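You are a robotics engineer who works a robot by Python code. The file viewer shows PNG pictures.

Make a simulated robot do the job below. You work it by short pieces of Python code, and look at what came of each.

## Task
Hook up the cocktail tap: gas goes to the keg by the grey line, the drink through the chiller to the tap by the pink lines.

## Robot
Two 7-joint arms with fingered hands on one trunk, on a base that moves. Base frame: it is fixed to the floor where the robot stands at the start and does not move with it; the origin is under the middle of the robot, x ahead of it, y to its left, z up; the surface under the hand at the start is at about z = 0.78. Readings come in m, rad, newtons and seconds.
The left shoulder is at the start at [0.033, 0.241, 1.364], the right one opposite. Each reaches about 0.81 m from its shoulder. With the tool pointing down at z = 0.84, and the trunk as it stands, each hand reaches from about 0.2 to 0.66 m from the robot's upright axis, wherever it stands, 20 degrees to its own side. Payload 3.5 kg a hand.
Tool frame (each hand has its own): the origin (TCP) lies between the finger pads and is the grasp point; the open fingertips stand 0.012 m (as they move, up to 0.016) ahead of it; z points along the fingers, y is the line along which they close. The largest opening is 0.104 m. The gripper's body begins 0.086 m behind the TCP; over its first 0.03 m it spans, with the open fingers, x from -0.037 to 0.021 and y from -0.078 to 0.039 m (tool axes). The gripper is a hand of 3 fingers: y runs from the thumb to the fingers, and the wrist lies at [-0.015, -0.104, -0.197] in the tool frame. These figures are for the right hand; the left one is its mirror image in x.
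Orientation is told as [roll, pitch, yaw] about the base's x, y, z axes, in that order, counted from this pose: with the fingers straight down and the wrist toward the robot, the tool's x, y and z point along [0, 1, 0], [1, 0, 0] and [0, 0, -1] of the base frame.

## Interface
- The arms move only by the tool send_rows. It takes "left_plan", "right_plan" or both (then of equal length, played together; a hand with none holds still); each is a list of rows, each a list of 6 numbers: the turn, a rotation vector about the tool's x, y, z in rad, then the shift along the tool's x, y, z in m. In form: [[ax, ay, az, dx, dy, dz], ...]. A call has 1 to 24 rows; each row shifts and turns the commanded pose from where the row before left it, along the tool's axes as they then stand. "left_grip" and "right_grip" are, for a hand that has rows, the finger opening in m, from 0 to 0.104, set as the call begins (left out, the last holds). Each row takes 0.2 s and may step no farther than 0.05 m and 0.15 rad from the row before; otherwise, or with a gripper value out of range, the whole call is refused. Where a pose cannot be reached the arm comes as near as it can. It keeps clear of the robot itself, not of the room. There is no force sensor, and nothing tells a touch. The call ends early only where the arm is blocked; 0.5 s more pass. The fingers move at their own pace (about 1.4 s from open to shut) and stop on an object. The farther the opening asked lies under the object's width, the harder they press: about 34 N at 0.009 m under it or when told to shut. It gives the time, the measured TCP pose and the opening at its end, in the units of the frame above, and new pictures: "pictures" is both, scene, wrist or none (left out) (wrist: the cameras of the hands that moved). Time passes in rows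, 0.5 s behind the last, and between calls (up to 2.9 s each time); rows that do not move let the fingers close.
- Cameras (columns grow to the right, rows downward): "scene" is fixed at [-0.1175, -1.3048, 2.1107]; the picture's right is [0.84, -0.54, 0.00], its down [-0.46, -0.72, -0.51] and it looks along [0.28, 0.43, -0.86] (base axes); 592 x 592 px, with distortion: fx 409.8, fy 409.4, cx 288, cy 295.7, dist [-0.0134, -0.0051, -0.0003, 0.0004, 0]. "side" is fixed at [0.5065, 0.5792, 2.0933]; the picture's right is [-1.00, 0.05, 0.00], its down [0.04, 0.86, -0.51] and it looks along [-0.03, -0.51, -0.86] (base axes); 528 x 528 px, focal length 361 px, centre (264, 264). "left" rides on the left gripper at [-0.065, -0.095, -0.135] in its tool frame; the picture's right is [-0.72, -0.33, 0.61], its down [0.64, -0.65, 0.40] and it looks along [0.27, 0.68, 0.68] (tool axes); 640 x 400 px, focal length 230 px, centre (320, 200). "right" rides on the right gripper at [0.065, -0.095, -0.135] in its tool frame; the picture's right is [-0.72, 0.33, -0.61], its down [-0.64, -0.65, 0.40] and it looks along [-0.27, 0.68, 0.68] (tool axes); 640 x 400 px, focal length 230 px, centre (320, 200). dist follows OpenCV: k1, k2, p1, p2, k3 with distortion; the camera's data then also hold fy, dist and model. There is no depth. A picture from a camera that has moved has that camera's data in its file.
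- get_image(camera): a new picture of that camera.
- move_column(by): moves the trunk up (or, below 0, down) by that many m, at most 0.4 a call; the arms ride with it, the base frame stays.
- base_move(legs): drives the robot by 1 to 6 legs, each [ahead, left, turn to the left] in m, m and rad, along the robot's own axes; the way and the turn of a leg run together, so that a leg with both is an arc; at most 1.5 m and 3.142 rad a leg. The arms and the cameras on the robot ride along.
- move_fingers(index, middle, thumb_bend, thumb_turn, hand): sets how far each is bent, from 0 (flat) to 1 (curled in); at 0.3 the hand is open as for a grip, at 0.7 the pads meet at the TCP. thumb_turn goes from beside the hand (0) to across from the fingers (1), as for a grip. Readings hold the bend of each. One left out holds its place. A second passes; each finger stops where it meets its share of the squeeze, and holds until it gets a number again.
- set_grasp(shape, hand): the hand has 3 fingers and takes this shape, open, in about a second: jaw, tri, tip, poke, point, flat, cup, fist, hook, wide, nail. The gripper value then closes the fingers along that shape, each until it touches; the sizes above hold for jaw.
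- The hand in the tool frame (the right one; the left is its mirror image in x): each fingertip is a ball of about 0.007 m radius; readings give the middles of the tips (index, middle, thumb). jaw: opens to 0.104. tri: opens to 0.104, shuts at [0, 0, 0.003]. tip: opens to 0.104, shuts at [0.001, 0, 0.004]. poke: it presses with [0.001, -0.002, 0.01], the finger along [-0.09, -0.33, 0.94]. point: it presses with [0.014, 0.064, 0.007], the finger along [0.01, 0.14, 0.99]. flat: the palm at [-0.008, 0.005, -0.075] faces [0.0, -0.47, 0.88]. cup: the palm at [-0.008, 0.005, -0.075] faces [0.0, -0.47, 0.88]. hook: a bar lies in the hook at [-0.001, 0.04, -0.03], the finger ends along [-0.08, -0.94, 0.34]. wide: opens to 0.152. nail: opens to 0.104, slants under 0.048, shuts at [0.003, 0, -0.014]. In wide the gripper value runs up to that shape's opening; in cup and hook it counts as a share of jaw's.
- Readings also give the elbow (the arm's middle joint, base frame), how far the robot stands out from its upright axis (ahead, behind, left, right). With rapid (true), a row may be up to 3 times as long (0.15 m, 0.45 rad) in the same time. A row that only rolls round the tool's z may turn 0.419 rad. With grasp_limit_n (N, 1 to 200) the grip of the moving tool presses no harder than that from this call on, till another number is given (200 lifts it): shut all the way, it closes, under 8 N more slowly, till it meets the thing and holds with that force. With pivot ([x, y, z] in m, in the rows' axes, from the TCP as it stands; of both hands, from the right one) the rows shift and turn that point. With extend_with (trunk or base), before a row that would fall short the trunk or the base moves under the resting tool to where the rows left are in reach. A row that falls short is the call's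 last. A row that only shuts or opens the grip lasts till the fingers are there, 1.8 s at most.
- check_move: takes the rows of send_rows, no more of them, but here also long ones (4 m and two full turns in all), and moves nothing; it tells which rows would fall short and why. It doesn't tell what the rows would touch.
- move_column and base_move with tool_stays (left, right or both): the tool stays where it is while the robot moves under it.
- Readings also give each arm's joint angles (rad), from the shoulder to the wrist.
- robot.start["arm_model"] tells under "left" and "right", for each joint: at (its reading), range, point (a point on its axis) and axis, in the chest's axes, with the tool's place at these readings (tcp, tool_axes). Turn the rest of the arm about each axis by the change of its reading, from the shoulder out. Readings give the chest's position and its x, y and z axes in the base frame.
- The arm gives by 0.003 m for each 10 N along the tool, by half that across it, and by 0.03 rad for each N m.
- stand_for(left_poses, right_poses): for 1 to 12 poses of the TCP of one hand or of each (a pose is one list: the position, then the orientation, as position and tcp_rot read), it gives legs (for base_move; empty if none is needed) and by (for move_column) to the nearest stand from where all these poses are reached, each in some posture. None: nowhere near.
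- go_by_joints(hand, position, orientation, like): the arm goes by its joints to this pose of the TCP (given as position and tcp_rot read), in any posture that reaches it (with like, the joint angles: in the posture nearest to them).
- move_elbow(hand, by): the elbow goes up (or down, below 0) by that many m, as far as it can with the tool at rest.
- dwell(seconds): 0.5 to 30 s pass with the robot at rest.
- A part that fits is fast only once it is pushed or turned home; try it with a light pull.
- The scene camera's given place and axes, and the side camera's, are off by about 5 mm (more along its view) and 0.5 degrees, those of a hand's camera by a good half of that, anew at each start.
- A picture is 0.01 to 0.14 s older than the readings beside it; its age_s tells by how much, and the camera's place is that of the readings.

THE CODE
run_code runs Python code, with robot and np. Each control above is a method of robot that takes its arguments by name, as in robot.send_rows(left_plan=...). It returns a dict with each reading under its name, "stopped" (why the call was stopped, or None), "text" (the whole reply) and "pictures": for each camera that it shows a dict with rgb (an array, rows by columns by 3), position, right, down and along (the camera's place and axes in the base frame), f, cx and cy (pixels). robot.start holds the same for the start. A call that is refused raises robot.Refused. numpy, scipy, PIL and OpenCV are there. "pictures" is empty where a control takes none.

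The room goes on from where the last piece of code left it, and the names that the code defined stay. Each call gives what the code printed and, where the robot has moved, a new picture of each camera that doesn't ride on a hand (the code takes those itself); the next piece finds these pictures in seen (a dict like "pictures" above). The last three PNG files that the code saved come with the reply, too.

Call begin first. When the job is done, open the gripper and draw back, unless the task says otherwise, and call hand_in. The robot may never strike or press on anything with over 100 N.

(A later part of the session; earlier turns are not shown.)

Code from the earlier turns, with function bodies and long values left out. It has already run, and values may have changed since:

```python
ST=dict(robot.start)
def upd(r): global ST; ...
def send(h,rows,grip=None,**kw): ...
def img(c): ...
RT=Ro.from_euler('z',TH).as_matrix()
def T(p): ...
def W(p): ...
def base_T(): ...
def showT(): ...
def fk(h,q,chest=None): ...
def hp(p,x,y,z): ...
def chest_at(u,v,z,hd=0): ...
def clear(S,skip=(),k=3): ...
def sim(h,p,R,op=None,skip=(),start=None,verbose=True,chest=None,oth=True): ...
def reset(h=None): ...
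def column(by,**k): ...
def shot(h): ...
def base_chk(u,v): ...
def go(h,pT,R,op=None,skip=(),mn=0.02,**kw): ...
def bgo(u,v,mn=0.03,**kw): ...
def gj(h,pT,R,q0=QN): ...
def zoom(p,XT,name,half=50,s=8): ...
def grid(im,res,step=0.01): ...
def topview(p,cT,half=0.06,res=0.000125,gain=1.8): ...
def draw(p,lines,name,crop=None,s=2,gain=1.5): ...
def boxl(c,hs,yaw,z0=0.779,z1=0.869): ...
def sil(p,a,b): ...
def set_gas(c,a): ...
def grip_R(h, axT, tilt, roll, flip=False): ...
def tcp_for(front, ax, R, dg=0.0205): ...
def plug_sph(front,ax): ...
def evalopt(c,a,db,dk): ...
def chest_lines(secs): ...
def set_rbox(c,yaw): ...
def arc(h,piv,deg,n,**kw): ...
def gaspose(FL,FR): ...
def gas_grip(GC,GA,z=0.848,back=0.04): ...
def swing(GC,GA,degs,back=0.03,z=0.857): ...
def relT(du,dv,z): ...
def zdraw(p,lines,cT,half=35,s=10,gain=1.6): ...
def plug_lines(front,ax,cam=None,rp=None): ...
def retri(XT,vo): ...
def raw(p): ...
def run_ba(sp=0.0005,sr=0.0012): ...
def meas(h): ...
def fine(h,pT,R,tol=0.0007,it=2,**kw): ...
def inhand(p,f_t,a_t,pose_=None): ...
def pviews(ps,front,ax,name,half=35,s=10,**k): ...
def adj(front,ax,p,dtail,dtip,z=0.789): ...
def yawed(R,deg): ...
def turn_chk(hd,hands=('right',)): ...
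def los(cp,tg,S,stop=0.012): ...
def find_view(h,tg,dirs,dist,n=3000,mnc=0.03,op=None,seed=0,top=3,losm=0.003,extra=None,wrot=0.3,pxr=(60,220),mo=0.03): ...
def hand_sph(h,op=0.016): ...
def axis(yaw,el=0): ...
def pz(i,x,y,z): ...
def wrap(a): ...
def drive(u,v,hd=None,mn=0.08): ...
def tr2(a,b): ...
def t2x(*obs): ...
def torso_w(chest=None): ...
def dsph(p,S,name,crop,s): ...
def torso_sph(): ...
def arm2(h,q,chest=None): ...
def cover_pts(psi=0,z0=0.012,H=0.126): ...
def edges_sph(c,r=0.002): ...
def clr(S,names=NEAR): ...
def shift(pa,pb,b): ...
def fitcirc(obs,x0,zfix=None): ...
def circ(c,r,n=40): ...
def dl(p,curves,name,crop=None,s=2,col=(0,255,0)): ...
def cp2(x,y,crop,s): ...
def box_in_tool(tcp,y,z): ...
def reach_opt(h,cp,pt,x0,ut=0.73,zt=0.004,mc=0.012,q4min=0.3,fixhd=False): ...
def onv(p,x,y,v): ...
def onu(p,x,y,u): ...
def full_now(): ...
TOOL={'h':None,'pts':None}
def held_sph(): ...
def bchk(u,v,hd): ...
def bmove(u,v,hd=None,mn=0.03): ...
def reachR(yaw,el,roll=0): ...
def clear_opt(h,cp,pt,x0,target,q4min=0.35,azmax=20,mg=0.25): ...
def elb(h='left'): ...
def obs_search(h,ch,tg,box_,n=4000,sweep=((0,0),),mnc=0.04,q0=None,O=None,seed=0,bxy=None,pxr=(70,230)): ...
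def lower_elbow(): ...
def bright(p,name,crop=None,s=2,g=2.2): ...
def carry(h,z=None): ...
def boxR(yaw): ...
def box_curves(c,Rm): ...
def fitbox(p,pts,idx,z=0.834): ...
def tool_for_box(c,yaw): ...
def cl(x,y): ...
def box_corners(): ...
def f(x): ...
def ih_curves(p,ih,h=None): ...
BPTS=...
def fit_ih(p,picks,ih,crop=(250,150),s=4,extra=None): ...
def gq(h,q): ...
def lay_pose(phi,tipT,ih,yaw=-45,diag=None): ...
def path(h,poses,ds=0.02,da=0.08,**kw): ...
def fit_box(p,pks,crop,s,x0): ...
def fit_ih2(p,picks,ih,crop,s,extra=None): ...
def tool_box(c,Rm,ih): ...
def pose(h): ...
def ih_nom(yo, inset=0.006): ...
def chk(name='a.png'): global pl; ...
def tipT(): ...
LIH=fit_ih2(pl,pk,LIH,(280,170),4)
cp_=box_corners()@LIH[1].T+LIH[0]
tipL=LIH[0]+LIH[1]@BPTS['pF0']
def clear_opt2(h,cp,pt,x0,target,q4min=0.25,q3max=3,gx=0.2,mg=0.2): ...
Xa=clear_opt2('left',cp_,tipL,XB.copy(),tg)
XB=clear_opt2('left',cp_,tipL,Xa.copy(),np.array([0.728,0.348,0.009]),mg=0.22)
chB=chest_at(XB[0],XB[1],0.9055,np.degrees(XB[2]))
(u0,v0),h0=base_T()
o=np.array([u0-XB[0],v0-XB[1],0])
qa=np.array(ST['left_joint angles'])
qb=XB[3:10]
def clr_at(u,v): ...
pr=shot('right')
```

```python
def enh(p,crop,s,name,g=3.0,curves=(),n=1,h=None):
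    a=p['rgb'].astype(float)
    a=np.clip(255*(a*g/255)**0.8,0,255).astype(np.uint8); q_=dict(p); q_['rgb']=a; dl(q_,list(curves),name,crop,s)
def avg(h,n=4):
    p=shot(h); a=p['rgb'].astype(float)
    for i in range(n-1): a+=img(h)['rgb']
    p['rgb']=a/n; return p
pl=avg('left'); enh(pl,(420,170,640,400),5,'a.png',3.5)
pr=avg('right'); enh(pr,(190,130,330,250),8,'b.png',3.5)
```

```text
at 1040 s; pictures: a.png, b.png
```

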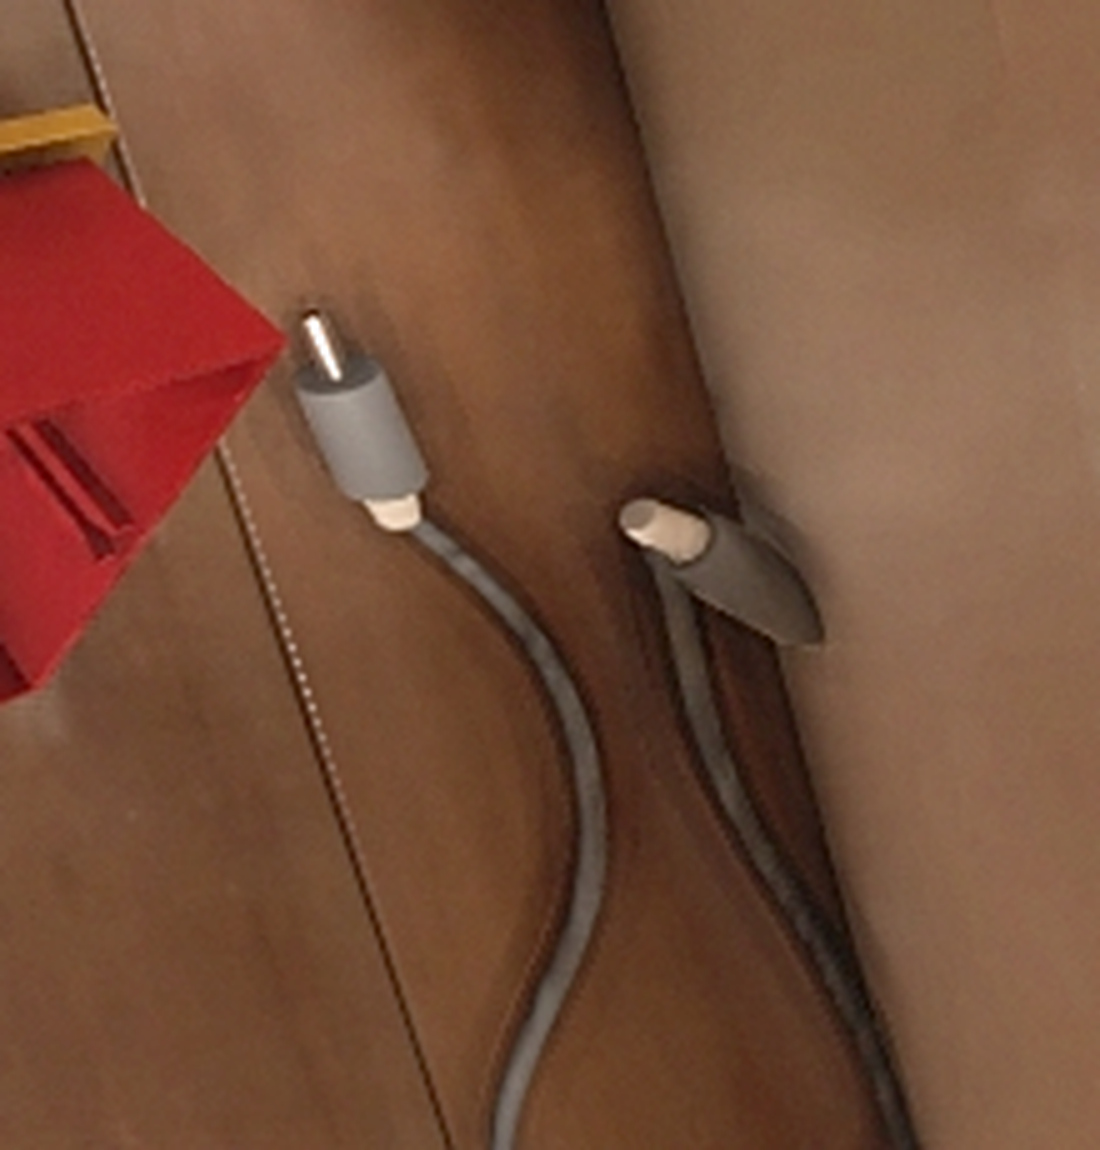

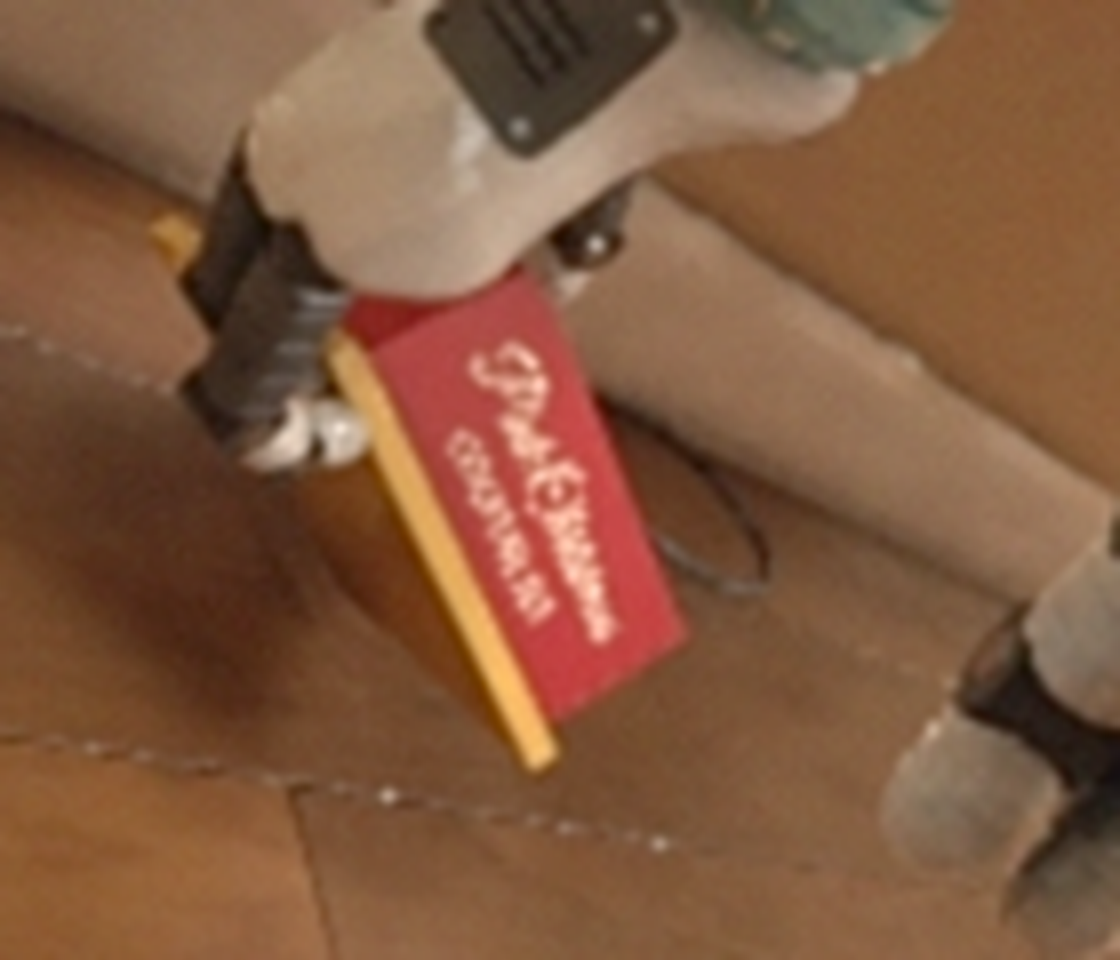

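```python
cr=(420,170); s_=5
for nm,(x,y,z) in dict(pin=(312,315,0.009),front=(338,378,0.009),rear=(388,478,0.009),boot=(403,518,0.009),h1=(425,535,0.008),h2=(480,578,0.005),h3=(540,650,0.0025),h4=(590,780,0.0025),h5=(580,930,0.0025),h6=(503,1145,0.0025),b2=(637,520,0.009),g1=(680,640,0.003),g2=(740,810,0.0025),sk=(690,330,0)).items():
    print(nm,hp(pl,*cp2(x,y,cr,s_),z))
print(tipT(), T(pl['tool'][0]+pl['tool'][1]@tipL))
```

```text
pin [0.7336 0.4099 0.009 ]
front [0.7349 0.3929 0.009 ]
rear [0.7386 0.365  0.009 ]
boot [0.7391 0.3539 0.009 ]
h1 [0.7428 0.3476 0.008 ]
h2 [0.752  0.3313 0.005 ]
h3 [0.7606 0.307  0.0025]
h4 [0.7629 0.2685 0.0025]
h5 [0.7517 0.2246 0.0025]
h6 [0.7197 0.1573 0.0025]
b2 [0.7836 0.3416 0.009 ]
g1 [0.7881 0.3038 0.003 ]
g2 [0.7909 0.2544 0.0025]
sk [0.8065 0.3793 0.    ]
[0.6323 0.3943 0.0089] [0.6322 0.3932 0.009 ]
at 1040 s; pictures: none, as the robot has not moved
```

```python
bmove(XB[0]-0.105,1.30,None,mn=0.015)
bmove(0.15,1.52,None,mn=0.03)
reset(); p_,R_=pose('left')
path('left',[(T(p_)+[0.03,0,0.17],R_)],0.015,0.05,grasp_limit_n=15)
column(0.366); showT()
chk('a.png')
```

```text
bchk [(0.0284, 'legBL'), (0.0518, 'legFL'), (0.0586, 'table')]
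base [0.394  1.2994] -107.0
bchk [(0.1018, 'legBL'), (0.1201, 'wall'), (0.1441, 'dhandle')]
base [0.1493 1.5269] -107.4
left T [0.3758 1.019  0.3086] err mm [-2.2 -0.4  1.4] rot [0. 0. 0.] q [0.084, 0.358, -0.059, 1.724, 0.241, -1.121, -2.332]
chest [0.1406 1.4983 1.2737] None
left T [0.3768 1.019  0.6732] rpy [  5.7  46.4 114.8] open 0.0467 q [0.3, 0.597, -0.686, 1.26, 0.541, -1.0, -2.044] elb [0.4873 1.2875 1.0214]
right T [0.1102 1.1605 0.6306] rpy [-11.1 -25.7 -40.5] open 0.0142 q [0.349, -0.063, -1.002, 0.529, -0.229, 0.4, 0.188] elb [-0.0783  1.4483  0.9857]
base (array([0.1488, 1.5273]), -1.8750000000000002) chest [0.1406 1.4983 1.2737] t 1051.8
0.0467 [[-0.0062, 0.0299, 0.0038], [0.0115, 0.0297, 0.0037], [-0.0009, -0.0321, 0.0029]]
at 1052 s; pictures: scene, side, a.png
```

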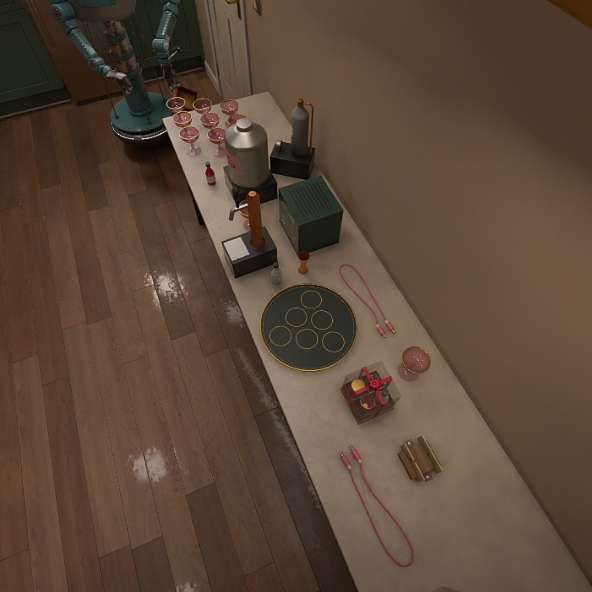

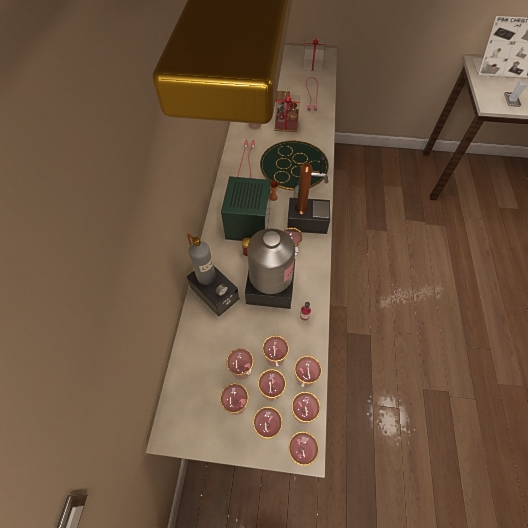

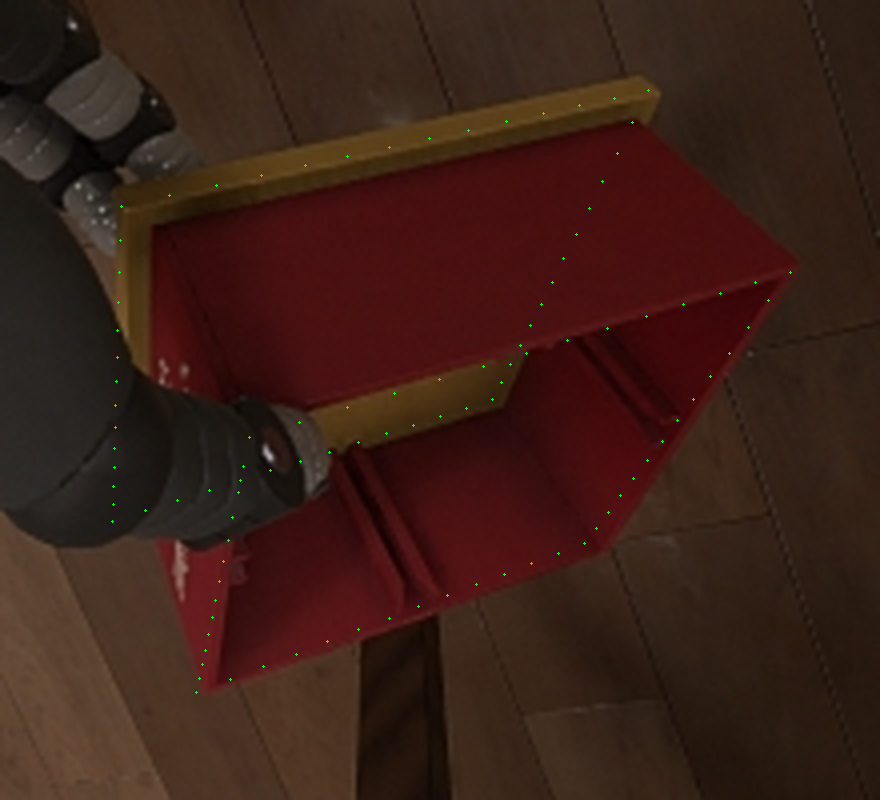

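```python
pk=dict(rA=(800,262),rF=(606,549),rB=(208,693),pA0=(642,74),pN0=(117,187),wN=(153,227),wA=(636,120))
LIH=fit_ih2(pl,pk,LIH,(280,170),4)
cF=np.array([0.59,0.579,0.782]); pF_,RF_=tool_box(cF,boxR(-28),LIH); print(pF_)
(u0,v0),h0=base_T(); off=np.array([u0-0.2,v0-1.25,0.03])
E,c,po,q=sim('left',W(pF_+off),RF_)
reset('left')
if E<0.003 and c>0.04:
    path('left',[(pF_+off,RF_)],0.015,0.05)
    chk('a.png')
    print(clr_at(0.2,1.25))
```

```text
res [ 0.3  1.4  0.1 -0.   0.6  0.2  0.2  0.3 -0.1  0.2  0.2 -1.  -1.4 -1.2] drot deg [ 1.9 -1.6  0. ] tip [-0.0081  0.0138  0.1683] reach 0.385
rN [-0.0015 -0.0306 -0.007 ]
pN0 [ 0.0001  0.0242 -0.0122]
[0.5665 0.6522 0.8055]
sim left ikerr 0.0000 [(0.1303, 'a:dhandle'), (0.1842, 'a:wall'), (0.1887, 'h:dhandle'), (0.2376, 'h:dframe')] other 0.213 q [ 0.03  0.92 -0.48  1.6  -0.13 -0.81 -1.7 ]
left T [0.5169 0.9294 0.8332] err mm [ 1.5 -0.  -2.3] rot [-2. -2.  0.] q [0.051, 0.941, -0.515, 1.593, -0.134, -0.812, -1.663]
0.0464 [[-0.0062, 0.0299, 0.0038], [0.0113, 0.0303, 0.0034], [-0.0005, -0.0322, 0.0028]]
[(0.0252, 'table'), (0.0414, 'g4'), (0.0498, 'apron')]
at 1057 s; pictures: scene, side, a.png
```

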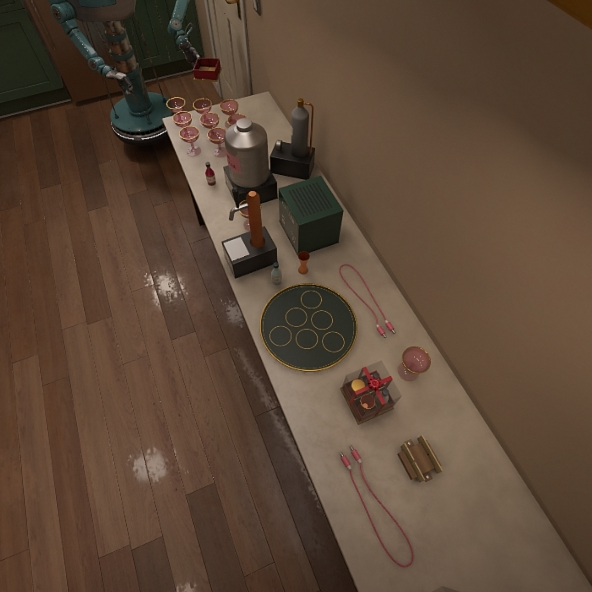

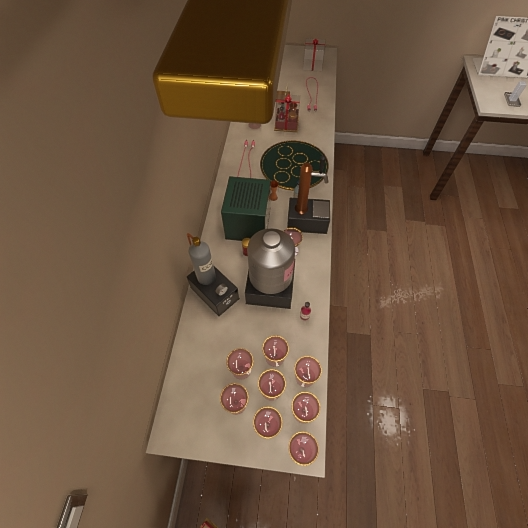

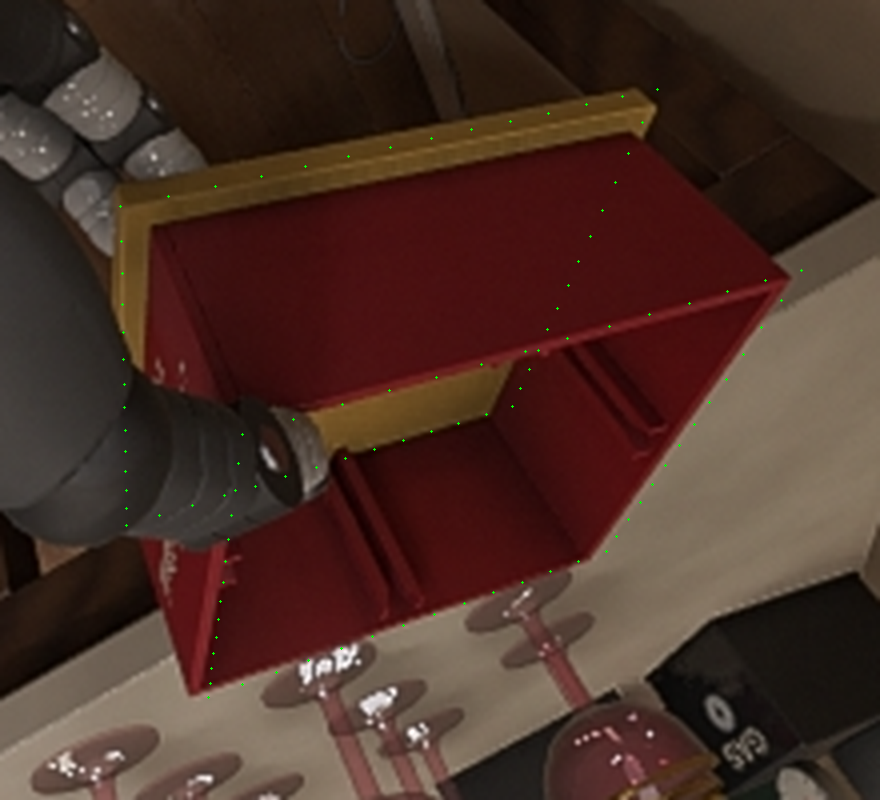

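```python
pk=dict(rA=(791,277),rF=(591,559),rB=(193,695),pA0=(637,87),pN0=(116,187),wN=(152,227),wA=(631,131))
LIH=fit_ih2(pl,pk,LIH,(280,170),4)
pF_,RF_=tool_box(cF,boxR(-27),LIH)
bmove(0.2,1.25,None,mn=0.018)
path('left',[(pF_+[0,0,0.008],RF_),(pF_+[0,0,-0.0005],RF_)],0.005,0.03)
chk('a.png'); t,R=pl['tool']
print(np.array([T(t+R@(LIH[0]+LIH[1]@c_)) for c_ in box_corners()[4:]]))
```

```text
res [ 0.3  1.2  0.1 -0.2  0.6  0.2  0.4  0.2 -0.1  0.1  0.1 -0.9 -1.4 -0.9] drot deg [0.1 1.5 0.5] tip [-0.0033  0.0137  0.1685] reach 0.3849
rN [-0.0007 -0.0303 -0.0069]
pN0 [ 0.0003  0.0246 -0.0121]
bchk [(0.0252, 'table'), (0.0396, 'g4'), (0.0489, 'apron')]
base [0.2081 1.2524] -106.9
left T [0.5673 0.6517 0.8047] err mm [ 1.4 -0.3 -0.6] rot [ 1. -2. -2.] q [0.11, 0.833, -0.545, 1.475, -0.195, -0.799, -1.655]
0.0464 [[-0.0062, 0.0299, 0.0038], [0.0113, 0.0303, 0.0034], [-0.0005, -0.0322, 0.0028]]
[[0.6776 0.6058 0.7811]
 [0.5637 0.6642 0.781 ]
 [0.5053 0.5503 0.7808]
 [0.6192 0.4919 0.7808]]
at 1062 s; pictures: scene, side, a.png
```

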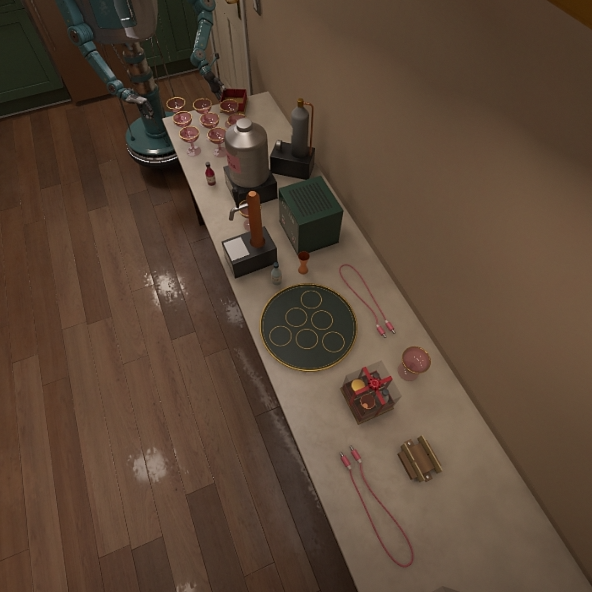

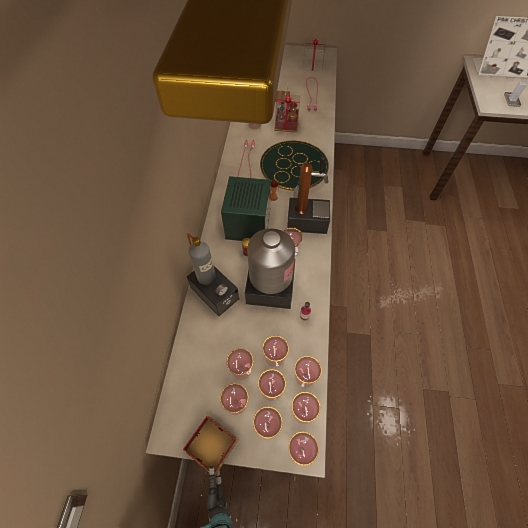

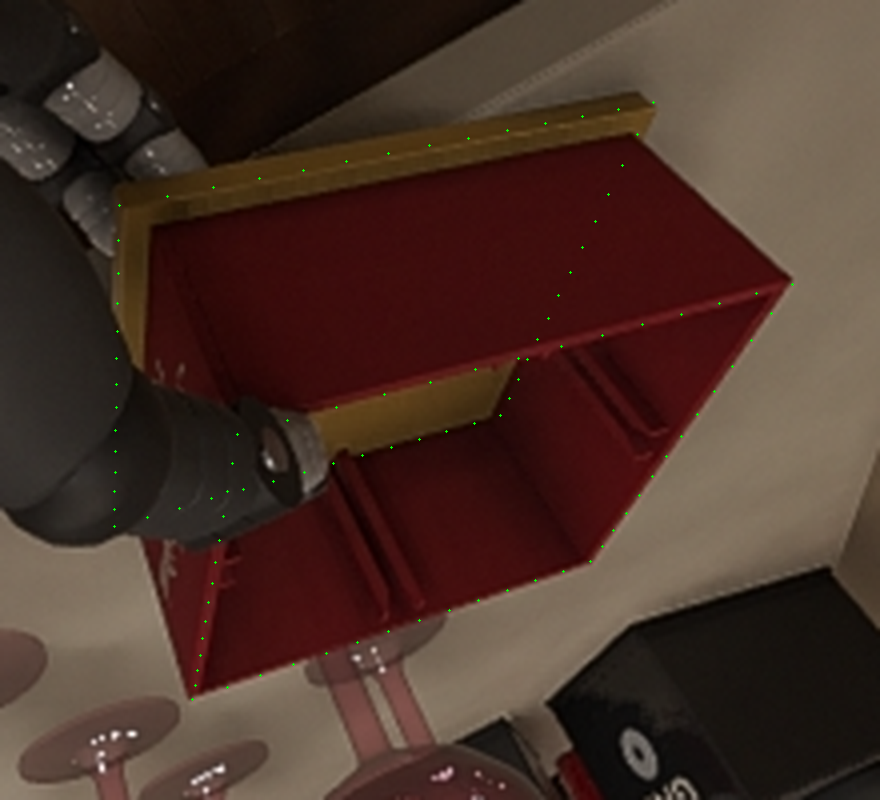

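```python
send('left',[[0,0,0,0,0,0]]*2,grip=0.086)
upd(robot.dwell(seconds=0.5)); TOOL['pts']=None
rN_w=t+R@(LIH[0]+LIH[1]@BPTS['rN']); cb_w=t+R@LIH[0]; Rb_w=R@LIH[1]
az=np.radians(-27+135); dN=np.array([np.cos(az),np.sin(az),0])
zt=-dN; yt=np.array([0,0,-1.]); xt=np.cross(yt,zt); RL2=RT@np.array([xt,yt,zt]).T
tgt=np.array([0.0,-0.0165,-0.0018])
reset('left')
path('left',[(T(rN_w-RL2@tgt),RL2)],0.004,0.03)
upd(robot.dwell(seconds=0.5)); pl=shot('left'); t,R=pl['tool']
IH3=(R.T@(cb_w-t),R.T@Rb_w); print(R.T@(rN_w-t),ST['left_fingertips'])
dl(pl,[],'a.png',(280,170,500,370),5)
```

```text
left T [0.5676 0.653  0.8208] err mm [ 0.8 -1.3  1.8] rot [-1.  5.  1.] q [0.073, 0.827, -0.506, 1.522, -0.284, -0.827, -1.581]
[ 0.0002 -0.0145 -0.0032] [[-0.0053, 0.05, 0.0039], [0.0112, 0.05, 0.0043], [-0.0002, -0.0508, 0.0027]]
at 1065 s; pictures: scene, side, a.png
```

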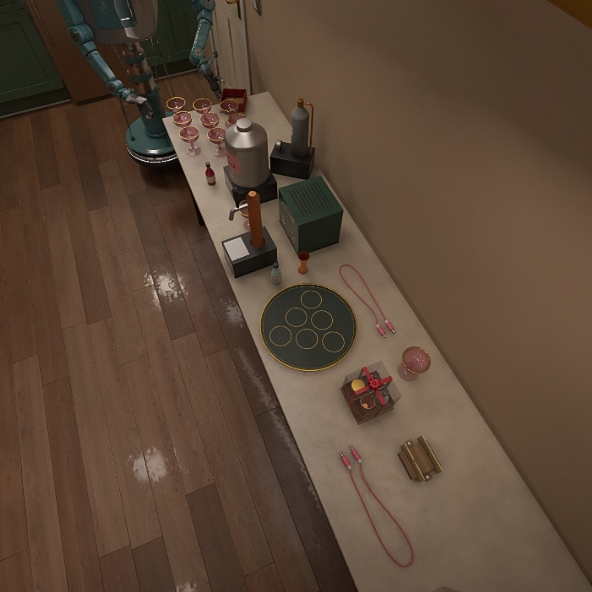

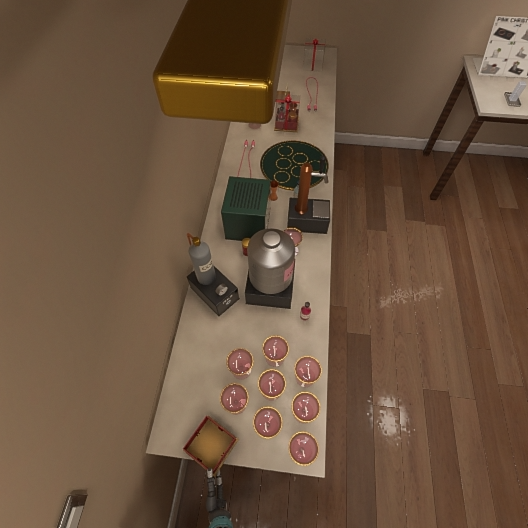

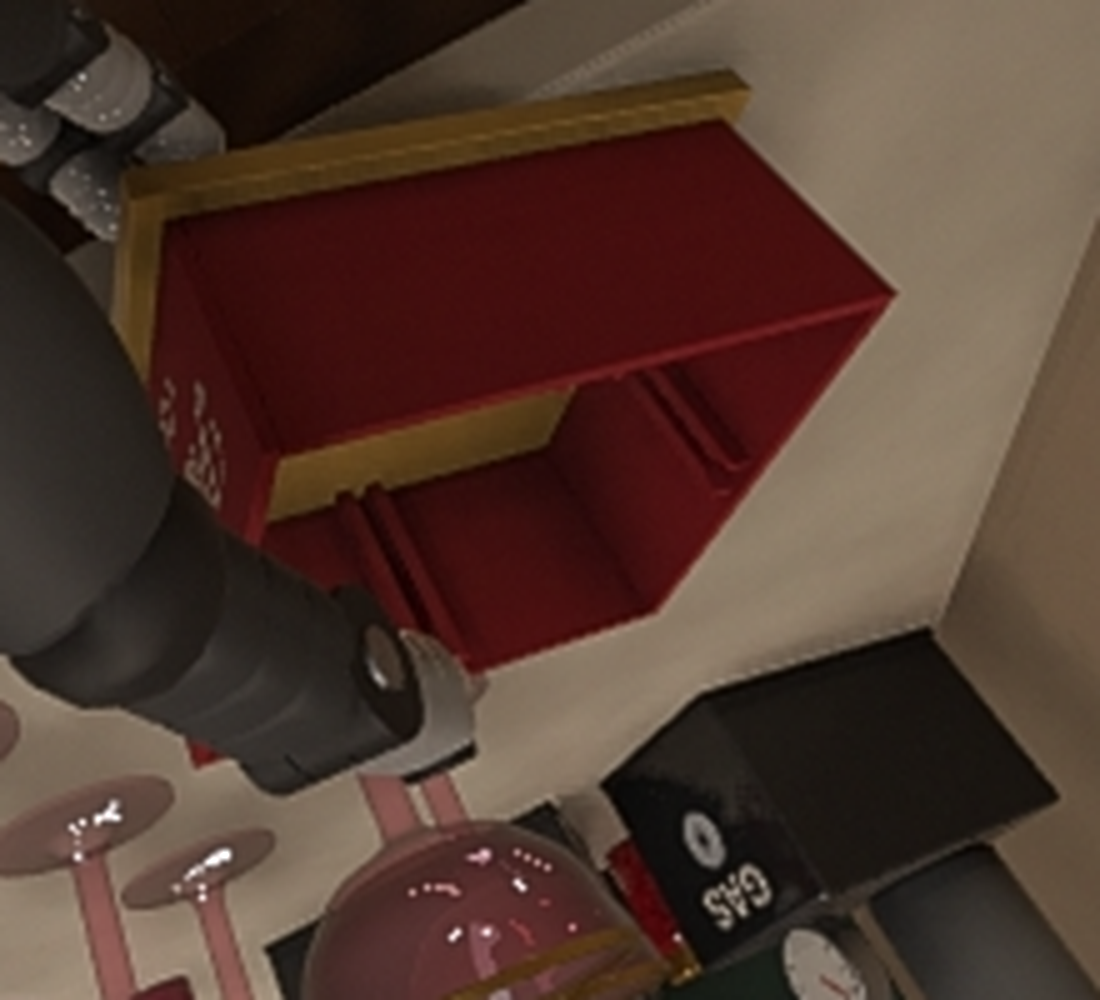

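```python
pk=dict(rA=(898,292),rF=(659,611),rB=(195,768),pA0=(731,68),pN0=(126,171),wN=(165,221),wA=(724,118),rN=(263,450))
IH3=fit_ih2(pl,pk,IH3,(280,170),5); TOOL['pts']=None
e=IH3[0]+IH3[1]@BPTS['rN']; d_=e-np.array([0.0,-0.0155,-0.0018]); print(d_)
if np.linalg.norm(d_)>0.0008: send('left',[[0,0,0,*(d_*0.8)]])
send('left',[[0,0,0,0,0,0]]*4,grip=0.03,grasp_limit_n=5)
print(ST['left_opening'],ST['left_fingertips'])
upd(robot.dwell(seconds=1.0)); print(ST['left_opening'],ST['left_fingertips'])
pl=shot('left'); t,R=pl['tool']
dl(pl,[],'a.png',(280,170,500,370),5)
```

```text
res [-0.3  0.6  0.   0.7  0.8 -0.4  0.8  0.2 -0.8  0.1 -0.1 -1.2 -1.1 -0.6  0.6  0.5] drot deg [0.6 0.2 0.1] tip [0.0012 0.0379 0.1693] reach 0.3936
rN [ 0.0004 -0.0151 -0.0037]
pN0 [-0.0002  0.0395 -0.0117]
[ 0.0004  0.0004 -0.0019]
0.0542 [[-0.0054, 0.0336, 0.0038], [0.0107, 0.0386, 0.0043], [-0.0005, -0.0315, 0.0034]]
0.0541 [[-0.0054, 0.0336, 0.0038], [0.0107, 0.0386, 0.0043], [-0.0005, -0.0315, 0.0034]]
at 1069 s; pictures: scene, side, a.png
```

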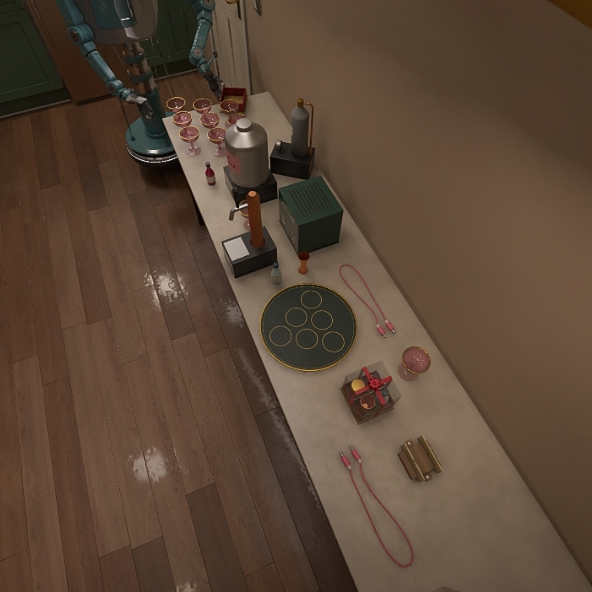

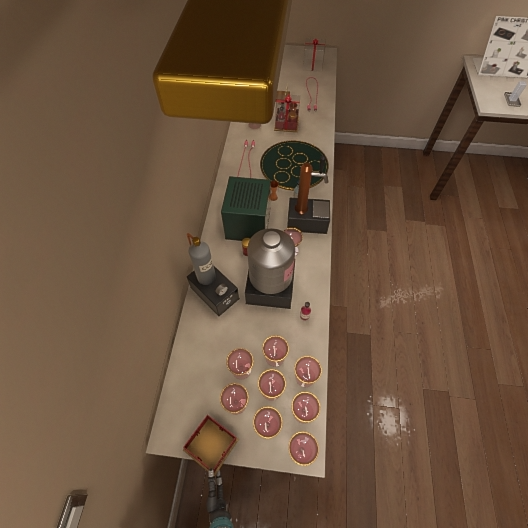

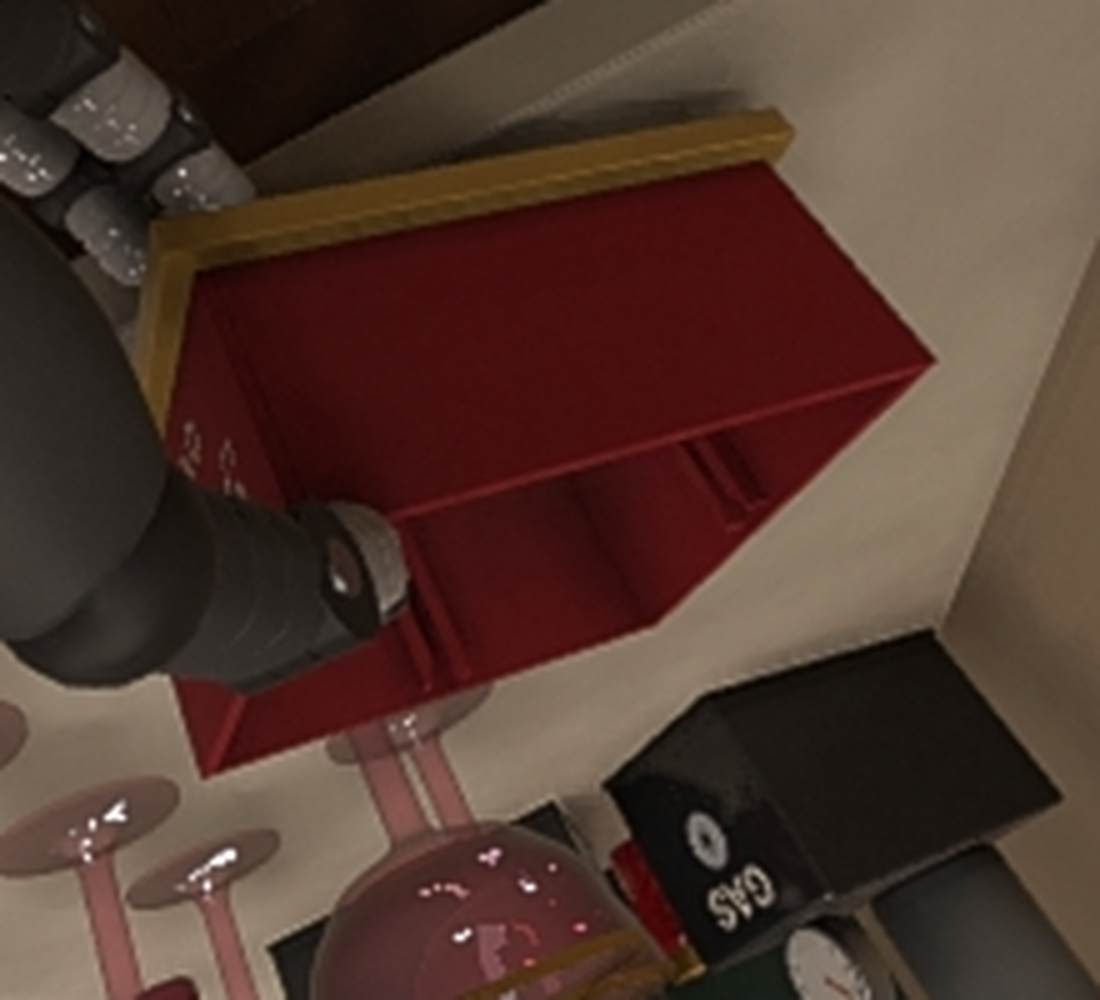

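```python
pk=dict(rA=(936,360),rF=(654,624),rB=(205,779),pA0=(777,108),pN0=(152,220),wN=(195,272),wA=(768,161))
IH4=fit_ih2(pl,pk,IH3,(280,170),5)
for f_ in ST['left_fingertips']: print((IH4[1].T@(np.array(f_)-IH4[0])).round(4))
print(np.array([T(t+R@(IH4[0]+IH4[1]@c_)) for c_ in box_corners()[4:]]))
```

```text
res [ 0.4  1.   0.4  0.1 -0.2 -0.1  0.5  0.   0.3  0.7  0.2 -0.8 -1.7 -1. ] drot deg [-4.2  0.3  3.5] tip [0.0008 0.038  0.1698] reach 0.394
rN [ 0.0027 -0.0274  0.0011]
pN0 [-0.0013  0.0263 -0.0109]
[-0.0507  0.0561 -0.0066]
[-0.0615  0.0437 -0.0104]
[-0.0541  0.059   0.0585]
[[0.6766 0.6058 0.7931]
 [0.5633 0.6654 0.7932]
 [0.504  0.5525 0.7817]
 [0.6173 0.493  0.7816]]
at 1069 s; pictures: none, as the robot has not moved
```

```python
send('left',[[0,0,0,0,0.0035,0]]*3)
send('left',[[0,0,0,0,0,0]]*2,grip=0.074,grasp_limit_n=20); TOOL['pts']=None
upd(robot.dwell(seconds=0.5)); pl=shot('left'); t,R=pl['tool']; print(ST['left_fingertips'])
dl(pl,[],'a.png',(280,170,500,370),5)
```

```text
[[-0.0062, 0.0438, 0.0037], [0.0109, 0.0442, 0.0038], [0.001, -0.0454, 0.0027]]
at 1072 s; pictures: scene, side, a.png
```

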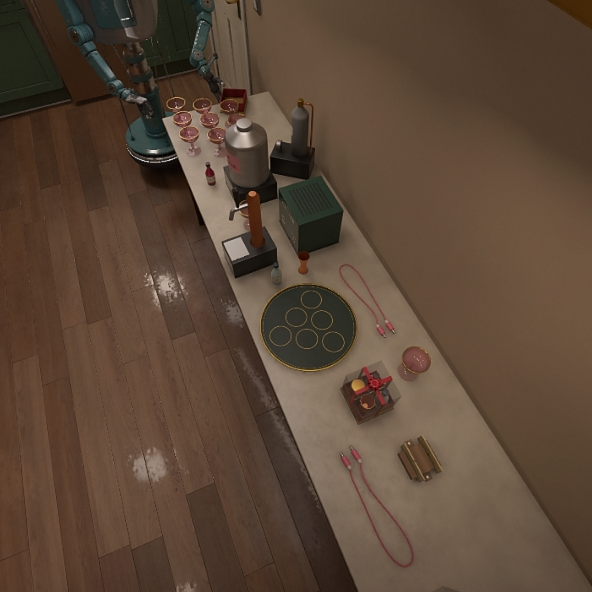

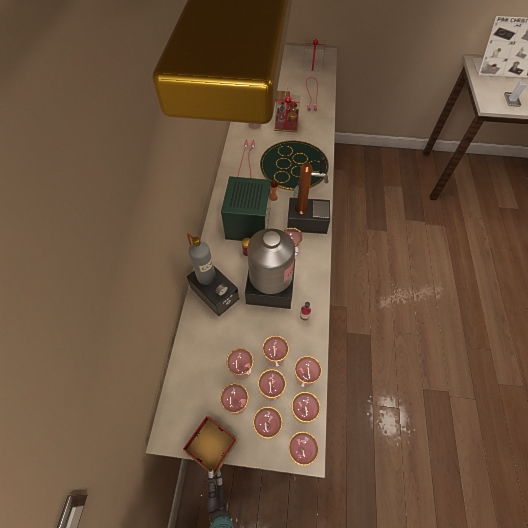

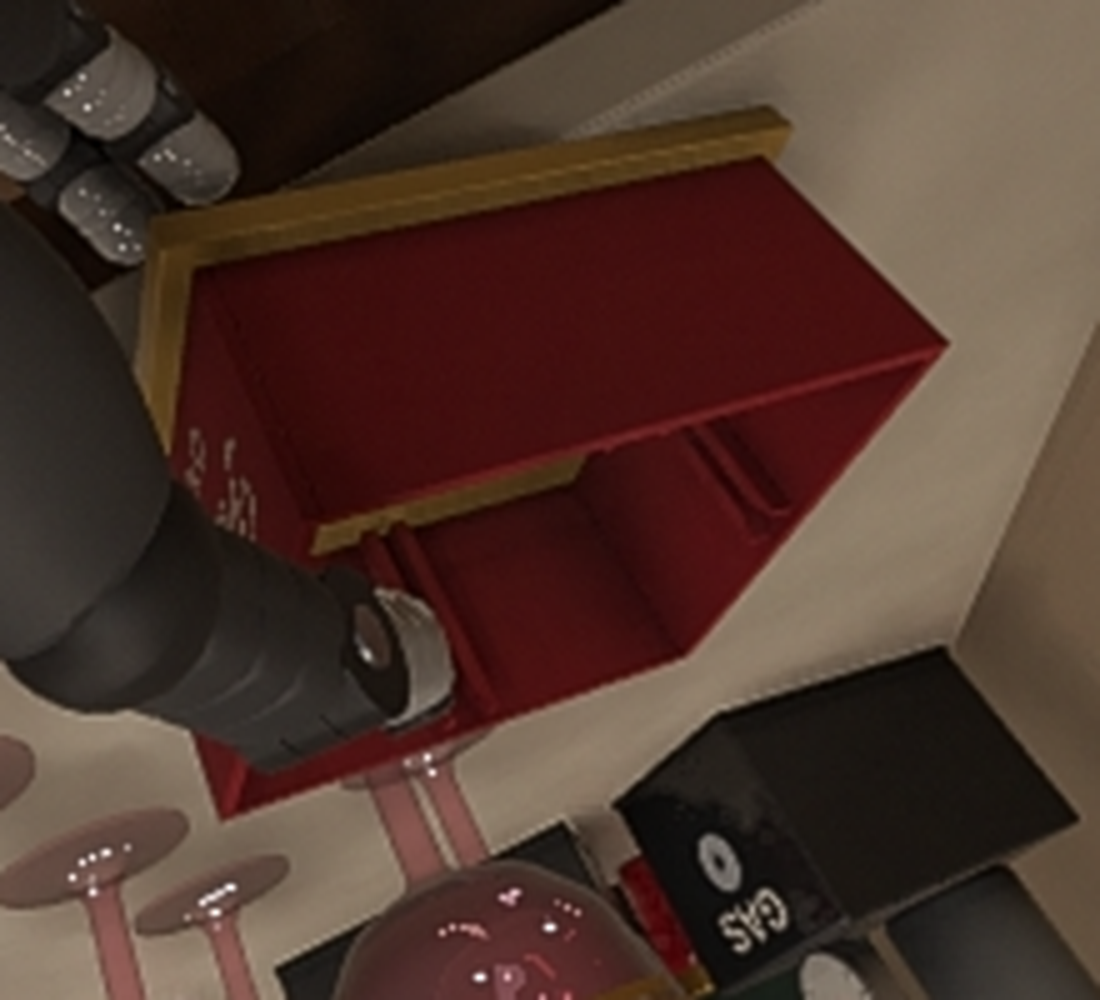

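```python
pk=dict(rA=(950,342),rF=(686,657),rB=(222,820),pA0=(771,105),pN0=(151,216),wN=(193,269),wA=(764,156),rN=(305,521))
IH3=fit_ih2(pl,pk,IH3,(280,170),5); TOOL['pts']=None
rN_w=t+R@(IH3[0]+IH3[1]@BPTS['rN']); tgt=np.array([0.0,-0.0258,-0.0003])
for i in range(3):
    d_=R.T@(rN_w-t)-tgt; print(d_.round(4))
    if np.linalg.norm(d_)<0.001: break
    send('left',[[0,0,0,*(d_*0.7)]])
    upd(robot.dwell(seconds=0.5)); pl=shot('left'); t,R=pl['tool']
send('left',[[0,0,0,0,0,0]]*4,grip=0.04,grasp_limit_n=7)
upd(robot.dwell(seconds=0.5)); print(ST['left_opening'],ST['left_fingertips'])
pl=shot('left'); t,R=pl['tool']
dl(pl,[],'a.png',(280,170,500,370),5)
```

```text
res [-0.2  0.8  0.5 -0.  -0.   0.   0.8  0.1 -0.2  0.5  0.1 -1.1 -1.3 -0.6  0.4  0.2] drot deg [-0.3  0.2 -0. ] tip [0.0012 0.0275 0.1707] reach 0.3912
rN [-0.0002 -0.0264 -0.002 ]
pN0 [-0.0008  0.0282 -0.0103]
[-0.0002 -0.0006 -0.0017]
[ 0.0006 -0.0011 -0.0006]
[-0.0006  0.001   0.0002]
0.0511 [[-0.0062, 0.0331, 0.0039], [0.0112, 0.0336, 0.004], [-0.0004, -0.0327, 0.0031]]
at 1077 s; pictures: scene, side, a.png
```

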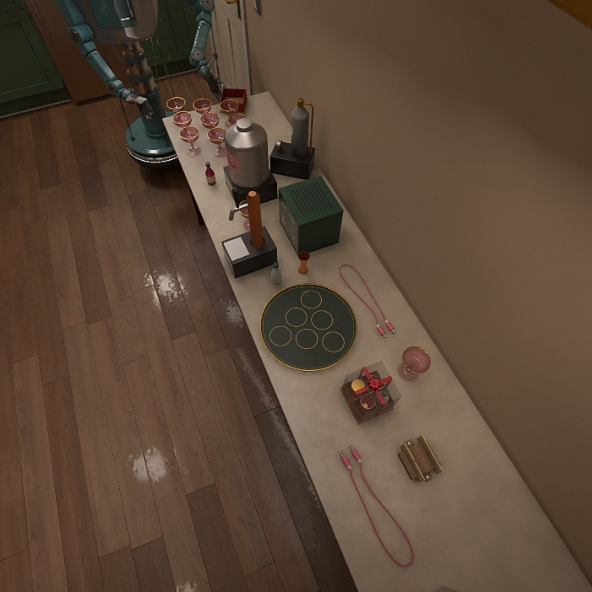

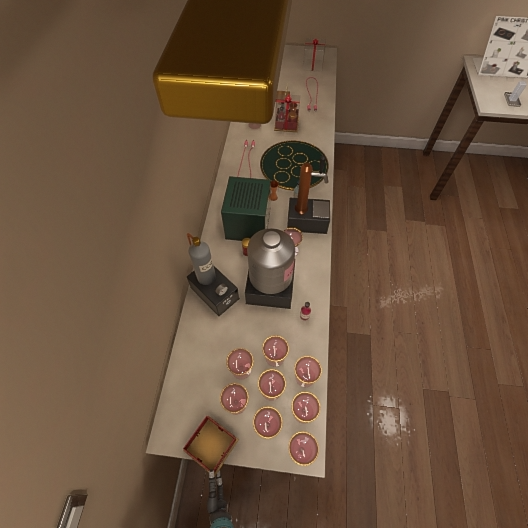

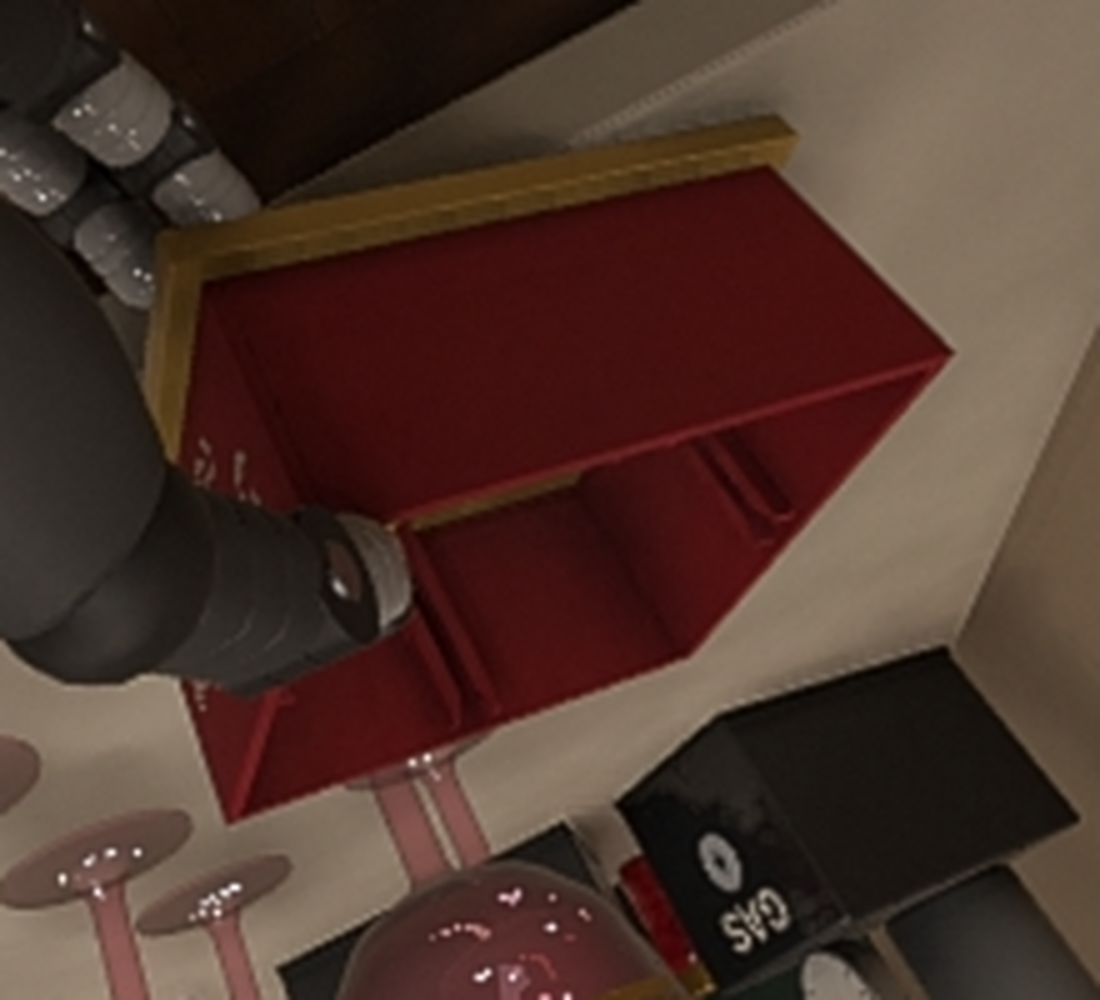

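```python
pk=dict(rA=(955,351),rF=(690,656),rB=(230,826),pA0=(777,113),pN0=(159,231),wN=(203,284),wA=(769,165))
LIH=fit_ih2(pl,pk,IH3,(280,170),5)
for f_ in ST['left_fingertips']: print((LIH[1].T@(np.array(f_)-LIH[0])).round(4))
send('left',[[0,0,0,0,0,0]]*3,grasp_limit_n=14)
send('left',[[0,0,0,0,-0.003,0]]*4)
upd(robot.dwell(seconds=1.0)); print(ST['left_opening'],ST['left_fingertips'])
pl=shot('left'); t,R=pl['tool']
dl(pl,ih_curves(pl,LIH),'a.png',(280,170,500,370),5)
```

```text
res [ 0.1  0.9  0.1  0.1  0.1  0.1  0.5 -0.1  0.2  0.8  0.1 -1.  -1.2 -0.9] drot deg [-1.1 -0.  -0. ] tip [0.0013 0.028  0.1721] reach 0.3927
rN [ 0.     -0.029   0.0004]
pN0 [-0.0005  0.0254 -0.0088]
[-0.0509  0.059  -0.0076]
[-0.063   0.0465 -0.0079]
[-0.0558  0.0565  0.0583]
0.0494 [[-0.0062, 0.0321, 0.0041], [0.0114, 0.0329, 0.0038], [-0.0002, -0.0315, 0.0032]]
at 1079 s; pictures: scene, side, a.png
```

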